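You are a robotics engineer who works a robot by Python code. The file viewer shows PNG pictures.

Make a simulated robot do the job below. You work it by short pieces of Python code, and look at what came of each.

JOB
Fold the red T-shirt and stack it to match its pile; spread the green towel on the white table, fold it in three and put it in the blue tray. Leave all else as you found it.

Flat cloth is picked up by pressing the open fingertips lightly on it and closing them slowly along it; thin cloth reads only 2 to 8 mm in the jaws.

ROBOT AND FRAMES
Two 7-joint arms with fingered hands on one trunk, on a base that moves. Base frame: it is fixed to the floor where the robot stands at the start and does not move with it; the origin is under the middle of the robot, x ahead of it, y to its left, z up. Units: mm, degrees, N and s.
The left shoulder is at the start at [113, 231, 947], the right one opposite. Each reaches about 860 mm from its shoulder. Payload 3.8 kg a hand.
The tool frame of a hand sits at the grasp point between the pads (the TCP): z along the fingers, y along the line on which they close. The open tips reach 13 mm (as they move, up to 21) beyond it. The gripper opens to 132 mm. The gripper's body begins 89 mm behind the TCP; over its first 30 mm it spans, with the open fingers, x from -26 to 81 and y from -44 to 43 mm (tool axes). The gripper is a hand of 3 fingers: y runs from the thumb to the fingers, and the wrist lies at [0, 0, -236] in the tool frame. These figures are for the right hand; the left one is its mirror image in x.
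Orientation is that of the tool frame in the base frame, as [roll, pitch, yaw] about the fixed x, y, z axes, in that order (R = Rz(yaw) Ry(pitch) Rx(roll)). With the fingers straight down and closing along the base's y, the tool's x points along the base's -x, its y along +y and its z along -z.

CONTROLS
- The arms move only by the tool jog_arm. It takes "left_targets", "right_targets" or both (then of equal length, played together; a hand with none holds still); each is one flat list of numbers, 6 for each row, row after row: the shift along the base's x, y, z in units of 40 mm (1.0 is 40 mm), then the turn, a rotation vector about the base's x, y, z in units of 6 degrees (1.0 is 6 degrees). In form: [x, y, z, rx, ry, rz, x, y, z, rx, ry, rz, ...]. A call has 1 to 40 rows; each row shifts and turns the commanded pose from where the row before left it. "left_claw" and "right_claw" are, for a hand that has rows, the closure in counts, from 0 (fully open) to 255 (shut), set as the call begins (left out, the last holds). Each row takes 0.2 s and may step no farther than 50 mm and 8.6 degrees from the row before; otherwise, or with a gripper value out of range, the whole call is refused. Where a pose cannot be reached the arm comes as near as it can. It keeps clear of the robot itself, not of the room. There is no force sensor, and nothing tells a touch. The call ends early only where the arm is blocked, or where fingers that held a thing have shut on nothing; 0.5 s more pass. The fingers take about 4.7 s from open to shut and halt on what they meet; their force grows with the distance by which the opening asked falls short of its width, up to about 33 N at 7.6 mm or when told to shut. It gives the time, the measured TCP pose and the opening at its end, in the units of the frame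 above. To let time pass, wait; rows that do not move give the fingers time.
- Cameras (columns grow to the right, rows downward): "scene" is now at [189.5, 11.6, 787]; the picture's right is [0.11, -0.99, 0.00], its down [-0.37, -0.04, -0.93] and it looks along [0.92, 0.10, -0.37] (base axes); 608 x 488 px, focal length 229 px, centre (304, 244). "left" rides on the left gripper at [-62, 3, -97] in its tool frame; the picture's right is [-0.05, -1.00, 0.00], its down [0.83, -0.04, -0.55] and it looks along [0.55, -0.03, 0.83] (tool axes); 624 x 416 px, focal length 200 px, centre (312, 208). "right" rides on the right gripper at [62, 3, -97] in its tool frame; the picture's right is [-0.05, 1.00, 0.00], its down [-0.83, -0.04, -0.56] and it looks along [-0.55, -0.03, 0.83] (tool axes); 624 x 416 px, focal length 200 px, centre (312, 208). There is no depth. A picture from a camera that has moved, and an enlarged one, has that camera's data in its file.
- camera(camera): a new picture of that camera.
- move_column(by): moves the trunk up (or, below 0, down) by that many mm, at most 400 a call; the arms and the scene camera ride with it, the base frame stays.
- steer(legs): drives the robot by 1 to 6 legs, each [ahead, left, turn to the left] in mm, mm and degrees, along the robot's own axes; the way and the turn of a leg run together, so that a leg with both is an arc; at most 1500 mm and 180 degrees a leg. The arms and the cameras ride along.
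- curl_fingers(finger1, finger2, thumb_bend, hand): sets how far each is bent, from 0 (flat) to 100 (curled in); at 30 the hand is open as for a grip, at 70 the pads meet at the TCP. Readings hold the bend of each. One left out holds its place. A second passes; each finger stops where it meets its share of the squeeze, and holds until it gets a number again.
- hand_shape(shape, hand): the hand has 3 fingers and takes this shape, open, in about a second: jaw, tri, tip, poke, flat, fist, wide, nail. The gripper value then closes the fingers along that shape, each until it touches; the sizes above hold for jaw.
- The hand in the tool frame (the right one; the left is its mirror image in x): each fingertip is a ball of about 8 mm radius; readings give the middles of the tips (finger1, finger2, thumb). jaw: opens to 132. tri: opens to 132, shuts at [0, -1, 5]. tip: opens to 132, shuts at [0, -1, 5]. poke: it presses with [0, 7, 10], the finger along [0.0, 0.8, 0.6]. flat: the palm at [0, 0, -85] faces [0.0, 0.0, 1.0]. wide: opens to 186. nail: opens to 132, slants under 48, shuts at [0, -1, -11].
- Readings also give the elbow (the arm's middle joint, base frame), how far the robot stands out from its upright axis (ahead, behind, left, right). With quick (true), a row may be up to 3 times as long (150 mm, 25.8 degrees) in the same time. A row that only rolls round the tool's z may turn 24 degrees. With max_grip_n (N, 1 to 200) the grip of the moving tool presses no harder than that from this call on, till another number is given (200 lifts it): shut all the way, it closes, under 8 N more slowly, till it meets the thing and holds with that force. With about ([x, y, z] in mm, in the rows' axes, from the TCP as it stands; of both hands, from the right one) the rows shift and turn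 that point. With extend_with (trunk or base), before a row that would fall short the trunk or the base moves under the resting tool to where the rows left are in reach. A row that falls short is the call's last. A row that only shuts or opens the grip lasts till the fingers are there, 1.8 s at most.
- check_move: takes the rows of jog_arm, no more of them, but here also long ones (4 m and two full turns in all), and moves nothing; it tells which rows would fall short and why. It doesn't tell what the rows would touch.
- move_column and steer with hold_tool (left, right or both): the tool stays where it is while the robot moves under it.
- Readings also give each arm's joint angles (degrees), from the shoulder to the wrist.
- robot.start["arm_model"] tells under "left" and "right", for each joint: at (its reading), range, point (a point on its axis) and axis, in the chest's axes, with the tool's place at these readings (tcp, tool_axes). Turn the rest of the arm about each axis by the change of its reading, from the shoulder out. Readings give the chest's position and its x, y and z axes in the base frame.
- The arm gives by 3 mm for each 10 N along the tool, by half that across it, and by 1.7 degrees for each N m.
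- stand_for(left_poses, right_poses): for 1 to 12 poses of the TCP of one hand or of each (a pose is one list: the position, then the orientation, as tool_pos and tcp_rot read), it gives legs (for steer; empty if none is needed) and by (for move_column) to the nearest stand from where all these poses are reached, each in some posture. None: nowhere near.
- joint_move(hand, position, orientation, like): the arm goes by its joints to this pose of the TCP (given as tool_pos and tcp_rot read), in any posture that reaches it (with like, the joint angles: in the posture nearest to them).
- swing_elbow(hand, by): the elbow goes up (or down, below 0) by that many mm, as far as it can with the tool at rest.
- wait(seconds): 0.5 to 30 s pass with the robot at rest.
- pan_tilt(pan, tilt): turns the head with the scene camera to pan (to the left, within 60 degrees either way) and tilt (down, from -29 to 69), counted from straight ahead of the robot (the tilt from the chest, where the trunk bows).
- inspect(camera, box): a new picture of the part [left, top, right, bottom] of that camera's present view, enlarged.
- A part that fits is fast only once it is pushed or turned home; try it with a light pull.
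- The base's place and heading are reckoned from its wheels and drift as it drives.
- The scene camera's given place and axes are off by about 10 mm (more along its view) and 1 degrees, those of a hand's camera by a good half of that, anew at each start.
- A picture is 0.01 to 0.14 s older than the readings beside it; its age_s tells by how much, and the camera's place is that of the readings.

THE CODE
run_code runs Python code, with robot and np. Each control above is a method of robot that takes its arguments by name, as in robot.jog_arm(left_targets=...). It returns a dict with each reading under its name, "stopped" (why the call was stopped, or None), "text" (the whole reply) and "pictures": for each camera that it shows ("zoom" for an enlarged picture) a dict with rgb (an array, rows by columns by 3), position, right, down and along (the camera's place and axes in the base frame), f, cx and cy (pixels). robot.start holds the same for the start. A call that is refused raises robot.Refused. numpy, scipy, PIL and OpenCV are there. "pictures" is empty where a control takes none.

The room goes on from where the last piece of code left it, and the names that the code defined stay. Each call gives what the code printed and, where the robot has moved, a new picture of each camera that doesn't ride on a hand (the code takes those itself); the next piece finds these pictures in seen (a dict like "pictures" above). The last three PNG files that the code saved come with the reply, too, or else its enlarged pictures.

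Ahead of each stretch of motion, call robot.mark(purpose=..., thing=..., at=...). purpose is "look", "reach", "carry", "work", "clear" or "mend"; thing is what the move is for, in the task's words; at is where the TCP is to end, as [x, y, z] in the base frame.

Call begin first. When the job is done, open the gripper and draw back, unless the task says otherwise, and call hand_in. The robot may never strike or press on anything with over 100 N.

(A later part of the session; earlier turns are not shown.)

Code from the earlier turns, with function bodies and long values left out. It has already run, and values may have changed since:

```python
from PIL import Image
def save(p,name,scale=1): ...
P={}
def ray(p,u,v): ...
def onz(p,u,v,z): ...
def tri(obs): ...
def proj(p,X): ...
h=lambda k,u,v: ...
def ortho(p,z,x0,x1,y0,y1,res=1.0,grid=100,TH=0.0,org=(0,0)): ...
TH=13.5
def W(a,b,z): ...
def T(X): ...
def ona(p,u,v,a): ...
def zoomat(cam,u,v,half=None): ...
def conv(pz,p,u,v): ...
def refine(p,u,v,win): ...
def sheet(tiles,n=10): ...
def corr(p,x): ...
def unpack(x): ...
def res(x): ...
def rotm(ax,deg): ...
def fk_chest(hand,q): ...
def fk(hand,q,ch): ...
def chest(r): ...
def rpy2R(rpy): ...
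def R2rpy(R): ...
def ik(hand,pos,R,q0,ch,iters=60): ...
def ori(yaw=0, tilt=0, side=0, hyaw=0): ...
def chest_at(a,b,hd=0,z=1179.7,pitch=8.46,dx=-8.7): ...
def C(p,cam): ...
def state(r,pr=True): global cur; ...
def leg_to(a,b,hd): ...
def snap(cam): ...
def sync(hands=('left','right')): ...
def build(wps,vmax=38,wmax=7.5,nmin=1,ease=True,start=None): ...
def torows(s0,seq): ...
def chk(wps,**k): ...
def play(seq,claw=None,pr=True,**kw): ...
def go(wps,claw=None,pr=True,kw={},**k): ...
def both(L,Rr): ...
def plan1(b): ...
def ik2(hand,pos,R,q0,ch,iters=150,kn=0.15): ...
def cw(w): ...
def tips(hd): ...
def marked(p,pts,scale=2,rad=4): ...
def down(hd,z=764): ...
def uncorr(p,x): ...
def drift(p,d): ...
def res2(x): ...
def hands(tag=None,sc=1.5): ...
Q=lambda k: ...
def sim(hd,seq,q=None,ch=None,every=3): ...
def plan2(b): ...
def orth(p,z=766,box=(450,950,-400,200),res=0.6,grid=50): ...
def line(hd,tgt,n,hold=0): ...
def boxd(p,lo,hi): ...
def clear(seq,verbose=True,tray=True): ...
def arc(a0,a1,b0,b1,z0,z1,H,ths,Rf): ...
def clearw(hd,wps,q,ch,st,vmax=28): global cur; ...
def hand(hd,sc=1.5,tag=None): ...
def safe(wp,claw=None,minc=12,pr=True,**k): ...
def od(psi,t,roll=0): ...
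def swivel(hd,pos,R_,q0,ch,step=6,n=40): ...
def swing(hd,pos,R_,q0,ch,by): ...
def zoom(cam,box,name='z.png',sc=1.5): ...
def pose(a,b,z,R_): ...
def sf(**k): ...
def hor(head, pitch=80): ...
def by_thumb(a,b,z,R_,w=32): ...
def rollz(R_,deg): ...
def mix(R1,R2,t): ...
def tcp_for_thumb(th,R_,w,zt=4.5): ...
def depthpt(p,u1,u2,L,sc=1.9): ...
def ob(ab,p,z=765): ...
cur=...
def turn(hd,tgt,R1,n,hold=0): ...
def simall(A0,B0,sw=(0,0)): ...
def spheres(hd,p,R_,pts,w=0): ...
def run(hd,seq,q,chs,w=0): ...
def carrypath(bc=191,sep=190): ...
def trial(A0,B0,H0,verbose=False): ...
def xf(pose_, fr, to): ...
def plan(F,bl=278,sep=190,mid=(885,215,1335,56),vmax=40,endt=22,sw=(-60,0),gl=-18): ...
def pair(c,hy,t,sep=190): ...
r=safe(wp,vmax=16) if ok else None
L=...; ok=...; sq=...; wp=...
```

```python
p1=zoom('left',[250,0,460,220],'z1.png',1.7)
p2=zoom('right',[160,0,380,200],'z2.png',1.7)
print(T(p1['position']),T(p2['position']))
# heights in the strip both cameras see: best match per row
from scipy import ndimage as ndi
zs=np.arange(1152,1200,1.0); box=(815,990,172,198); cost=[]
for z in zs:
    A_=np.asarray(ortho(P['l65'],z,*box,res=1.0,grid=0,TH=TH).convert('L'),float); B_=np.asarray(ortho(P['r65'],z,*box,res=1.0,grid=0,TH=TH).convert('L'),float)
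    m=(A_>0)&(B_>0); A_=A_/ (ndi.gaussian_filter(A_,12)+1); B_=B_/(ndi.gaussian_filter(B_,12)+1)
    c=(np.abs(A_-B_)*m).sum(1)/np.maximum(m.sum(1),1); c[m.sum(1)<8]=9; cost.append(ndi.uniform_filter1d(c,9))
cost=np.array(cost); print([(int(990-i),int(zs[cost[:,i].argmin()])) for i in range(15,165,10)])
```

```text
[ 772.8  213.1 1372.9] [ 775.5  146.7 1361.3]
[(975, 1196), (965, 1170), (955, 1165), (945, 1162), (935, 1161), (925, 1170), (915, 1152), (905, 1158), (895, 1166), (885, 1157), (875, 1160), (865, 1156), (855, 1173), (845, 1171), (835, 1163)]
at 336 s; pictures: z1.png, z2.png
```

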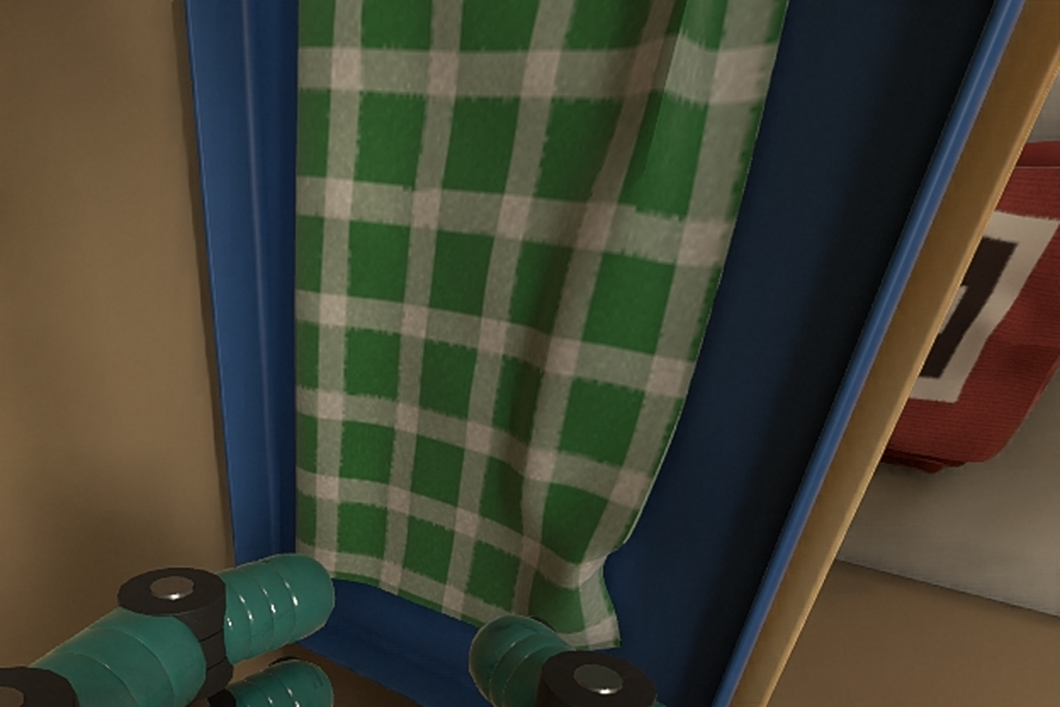

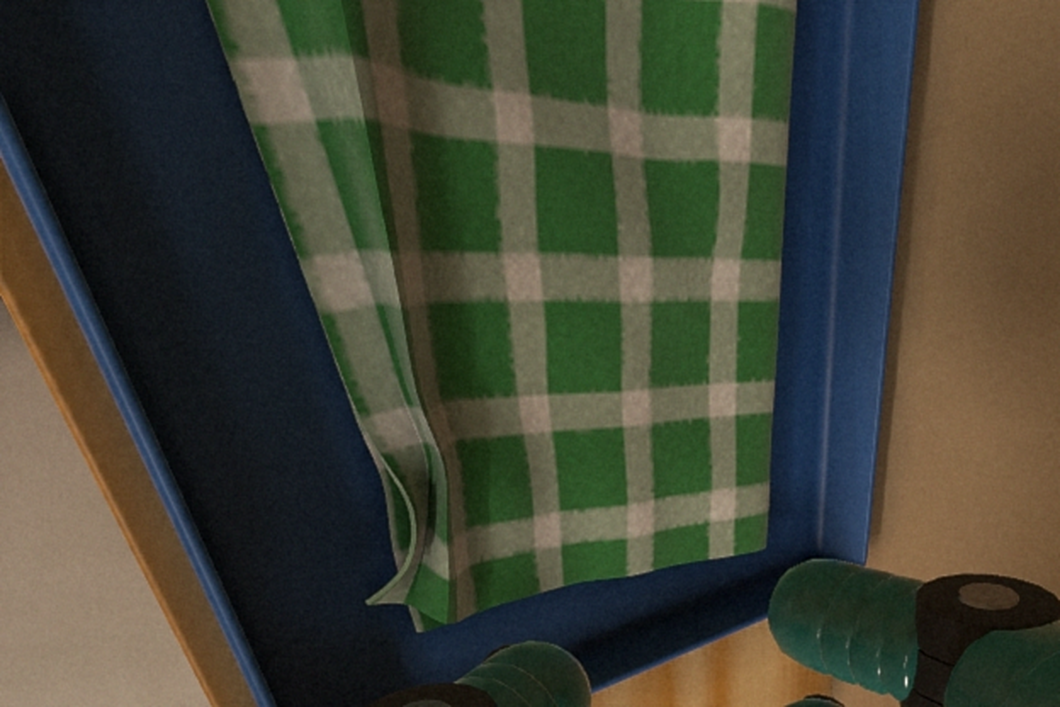

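```python
pz=zoom('scene',[195,170,355,295],'z1.png',1.7)
orth(pz,832,box=(670,990,90,400),res=0.4,grid=50).save('o.png')
save(P['z_pile'],'z2.png',1.4)
```

```text
at 336 s; pictures: z1.png, o.png, z2.png
```

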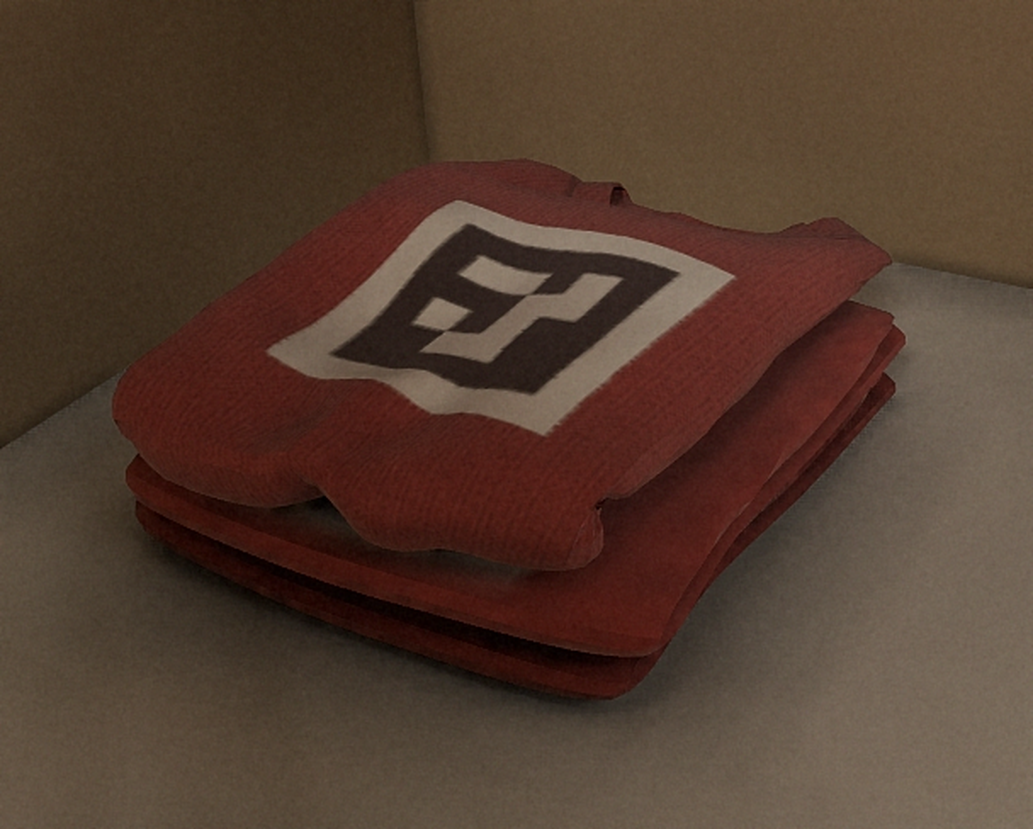

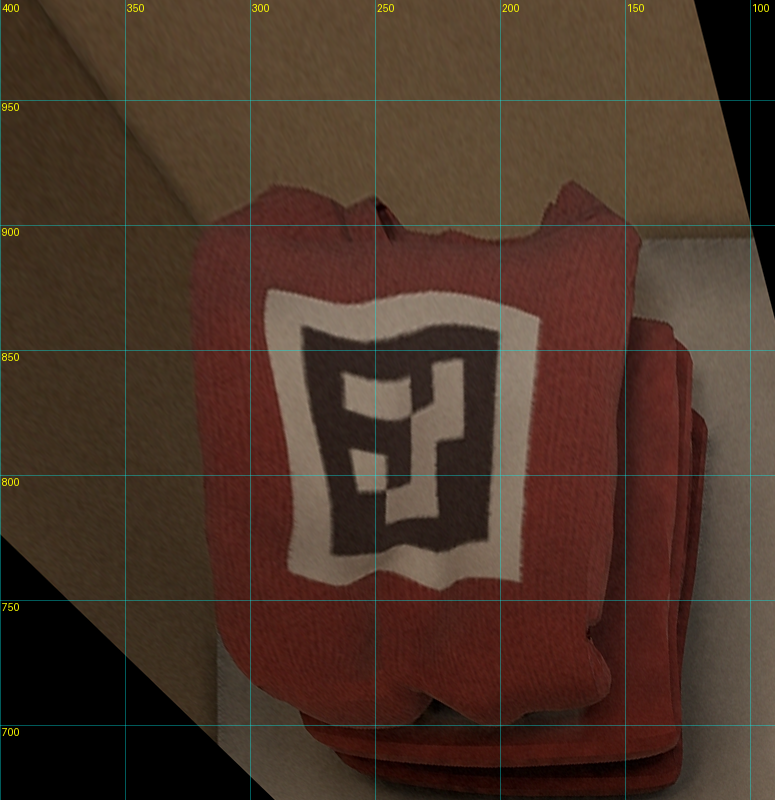

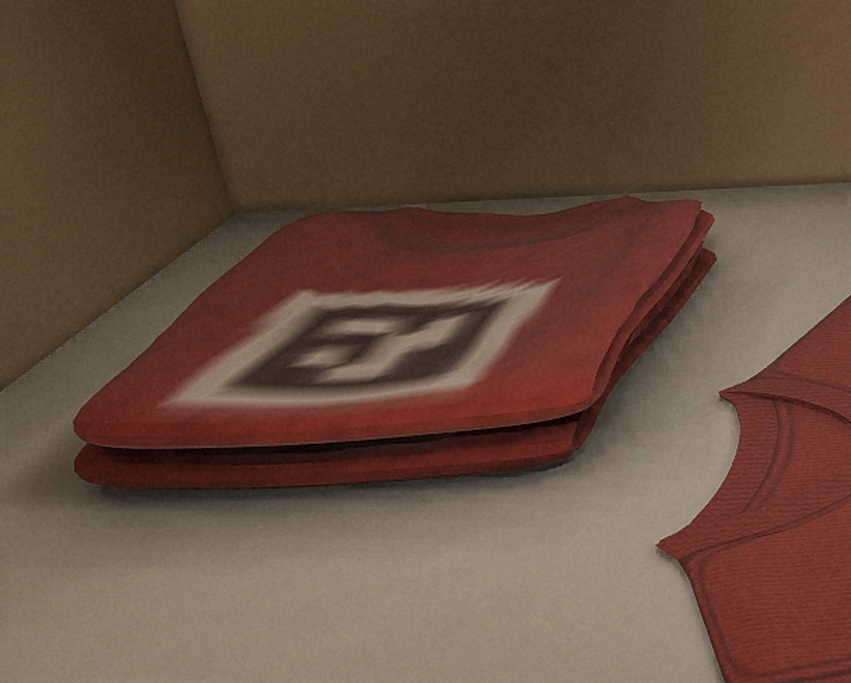

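```python
robot.mark(purpose='clear',thing='green towel',at=W(760,-90,1335).tolist())
wp={'left':[(822,255,1335,ori(0,50))],'right':[(822,55,1335,ori(0,50))]}
sq=build(wp,vmax=12); ok=True
for hd in sq:
    q,e_,j_,m_,o_=run(hd,sq[hd],np.array(cur[hd+'_joint angles'],float),chest(cur),w=132); print(hd,e_,j_,m_,q.round())
    ok&=all(v[0]>=15 for v in m_.values())
if ok and safe(wp,claw={'left':0,'right':0},vmax=12) is not None:
    hands('66',1.2)
    r=state(robot.steer(legs=[leg_to(130,-148,0)])); sync()
    print([l for l in r['text'].split('\n') if not any(l.startswith(x_) for x_ in ('time','left_','right_','trunk travel','robot x','stands out','chest','head'))])
    pl=snap('left'); P['l67']=pl; save(pl,'l.png',1.6)
```

```text
left 0.3 9 {'shelf': (79, 0, 'thumb-4'), 'lwall': (31, 4, 'fore0.0'), 'bwall': (136, 0, 'fing-4'), 'tray': (54, 0, 'thumb-4')} [  98.   26.   -9.   75.   42. -104.   14.]
right 0.2 11 {'shelf': (79, 0, 'thumb-4'), 'lwall': (236, 0, 'cam'), 'bwall': (136, 0, 'fing-4'), 'tray': (54, 0, 'thumb-4')} [ 134.   47.  -79.   88.   77. -104.   87.]
left ikerr 0.3 {'shelf': (134, 0, 'finger'), 'lwall': (31, 4, 'fore0.0'), 'bwall': (183, 0, 'finger'), 'table': (398, 6, 'fore0.0')} end q [  98.   26.   -9.   75.   42. -104.   14.] elb [ 492.7  306.5 1232.3]
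right ikerr 0.2 {'shelf': (134, 0, 'finger'), 'lwall': (236, 0, 'cam'), 'bwall': (183, 0, 'finger'), 'table': (526, 0, 'finger')} end q [ 134.   47.  -79.   88.   77. -104.   87.] elb [ 663.7 -233.3 1410.5]
7 rows: every row is in reach
left fingertips at the last pose, as now bent (base frame): [[759.0, 433.0, 1348.0], [754.0, 456.0, 1348.0], [730.0, 438.0, 1315.0]]
right fingertips at the last pose, as now bent (base frame): [[800.0, 262.0, 1348.0], [806.0, 239.0, 1348.0], [776.0, 244.0, 1315.0]]
t 338.9 stopped None base [297.7, -8.5, 39.5] baseT [287.5 -77.8] trunk [-476.0, 5.0] out [690.0, 280.0, 330.0, 360.0]
  left [ 822.5  255.2 1334.8] z [ 0.77  0.   -0.64] y [0.64 0.   0.77] w 131.4 q [  98.   27.  -10.   75.   44. -103.   15.] elb [ 491.6  308.8 1234. ]
  right [ 822.2   56.6 1334.6] z [ 0.76  0.   -0.65] y [0.65 0.   0.76] w 130.5 q [ 136.   48.  -83.   87.   80. -102.   87.] elb [ 656.6 -233.6 1418.9]
  err {'left': (array([ 0.5,  0.2, -0.2]), 0.2), 'right': (array([ 0.2,  1.6, -0.4]), 0.2)}
  NOTE ["left joints allow a turn about the tool's z of: [200.0, -210.0]", "right joints allow a turn about the tool's z of: [90.0, -260.0]"]
t 341.2 stopped None base [164.3, -112.4, 13.8] baseT [ 133.5 -147.6] trunk [-476.0, 6.0] out [690.0, 280.0, 330.0, 370.0]
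  left [ 761.   -80.3 1334.4] z [ 0.69 -0.33 -0.64] y [ 0.58 -0.28  0.76] w 131.4 q [  98.   27.  -10.   75.   44. -103.   15.] elb [ 485.3  111.6 1234.1]
  right [ 673.8 -259.9 1333.9] z [ 0.69 -0.33 -0.64] y [ 0.58 -0.28  0.77] w 130.5 q [ 136.   48.  -83.   88.   79. -102.   88.] elb [ 397.2 -449.  1418.9]
[]
at 341 s; pictures: scene, h.png, l.png
```

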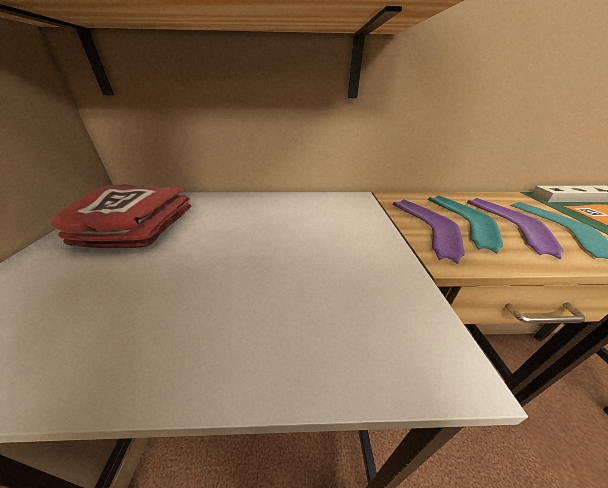

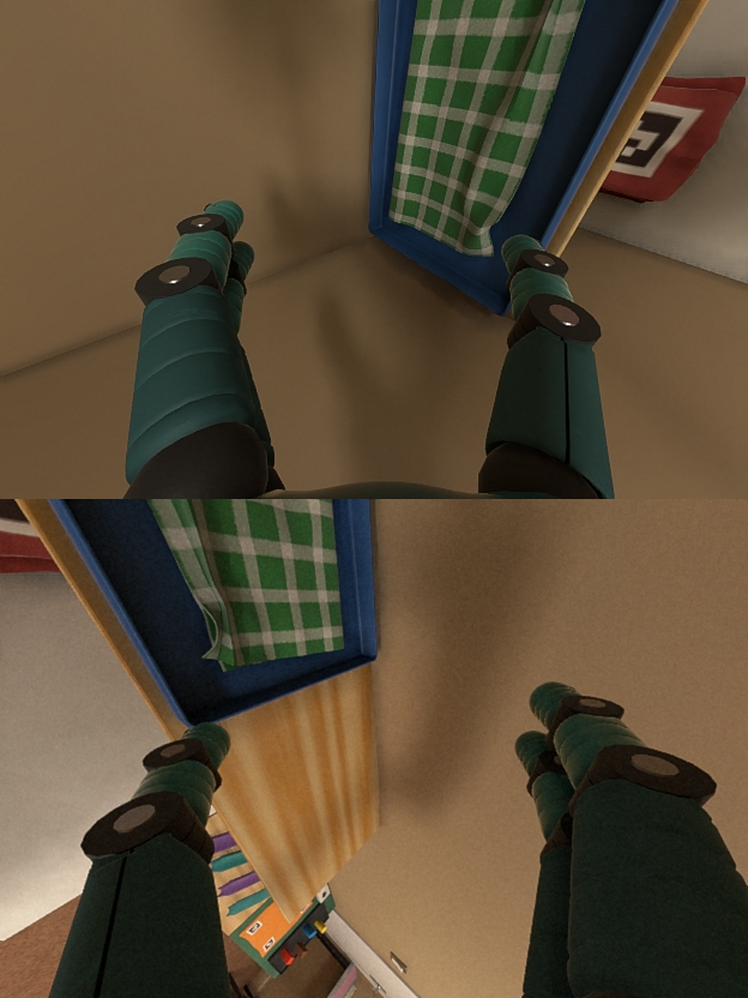

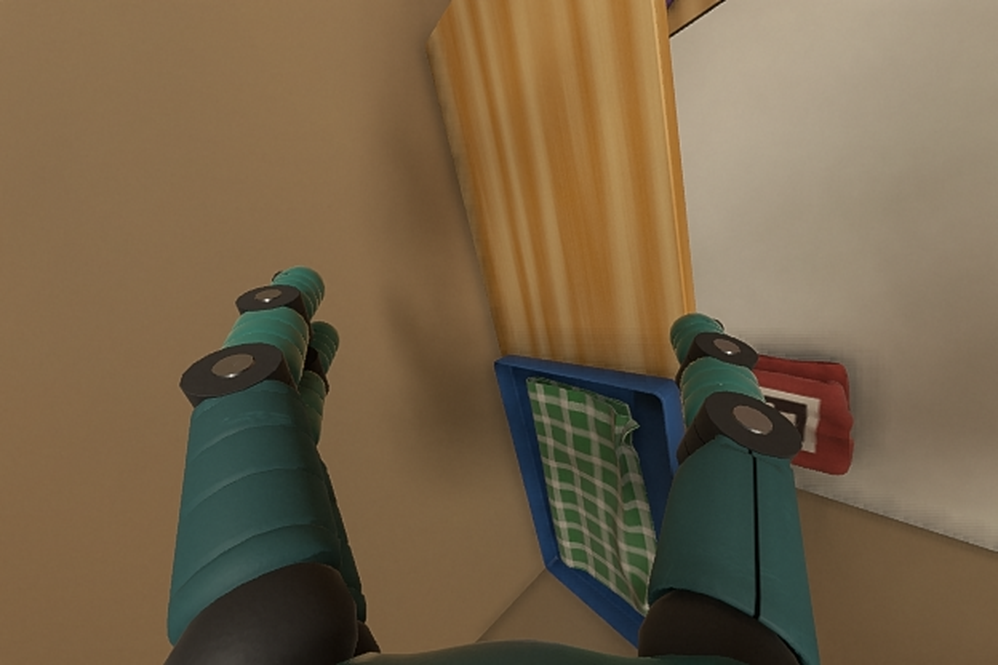

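Request:
hand_in()

```text
Handed in.
```

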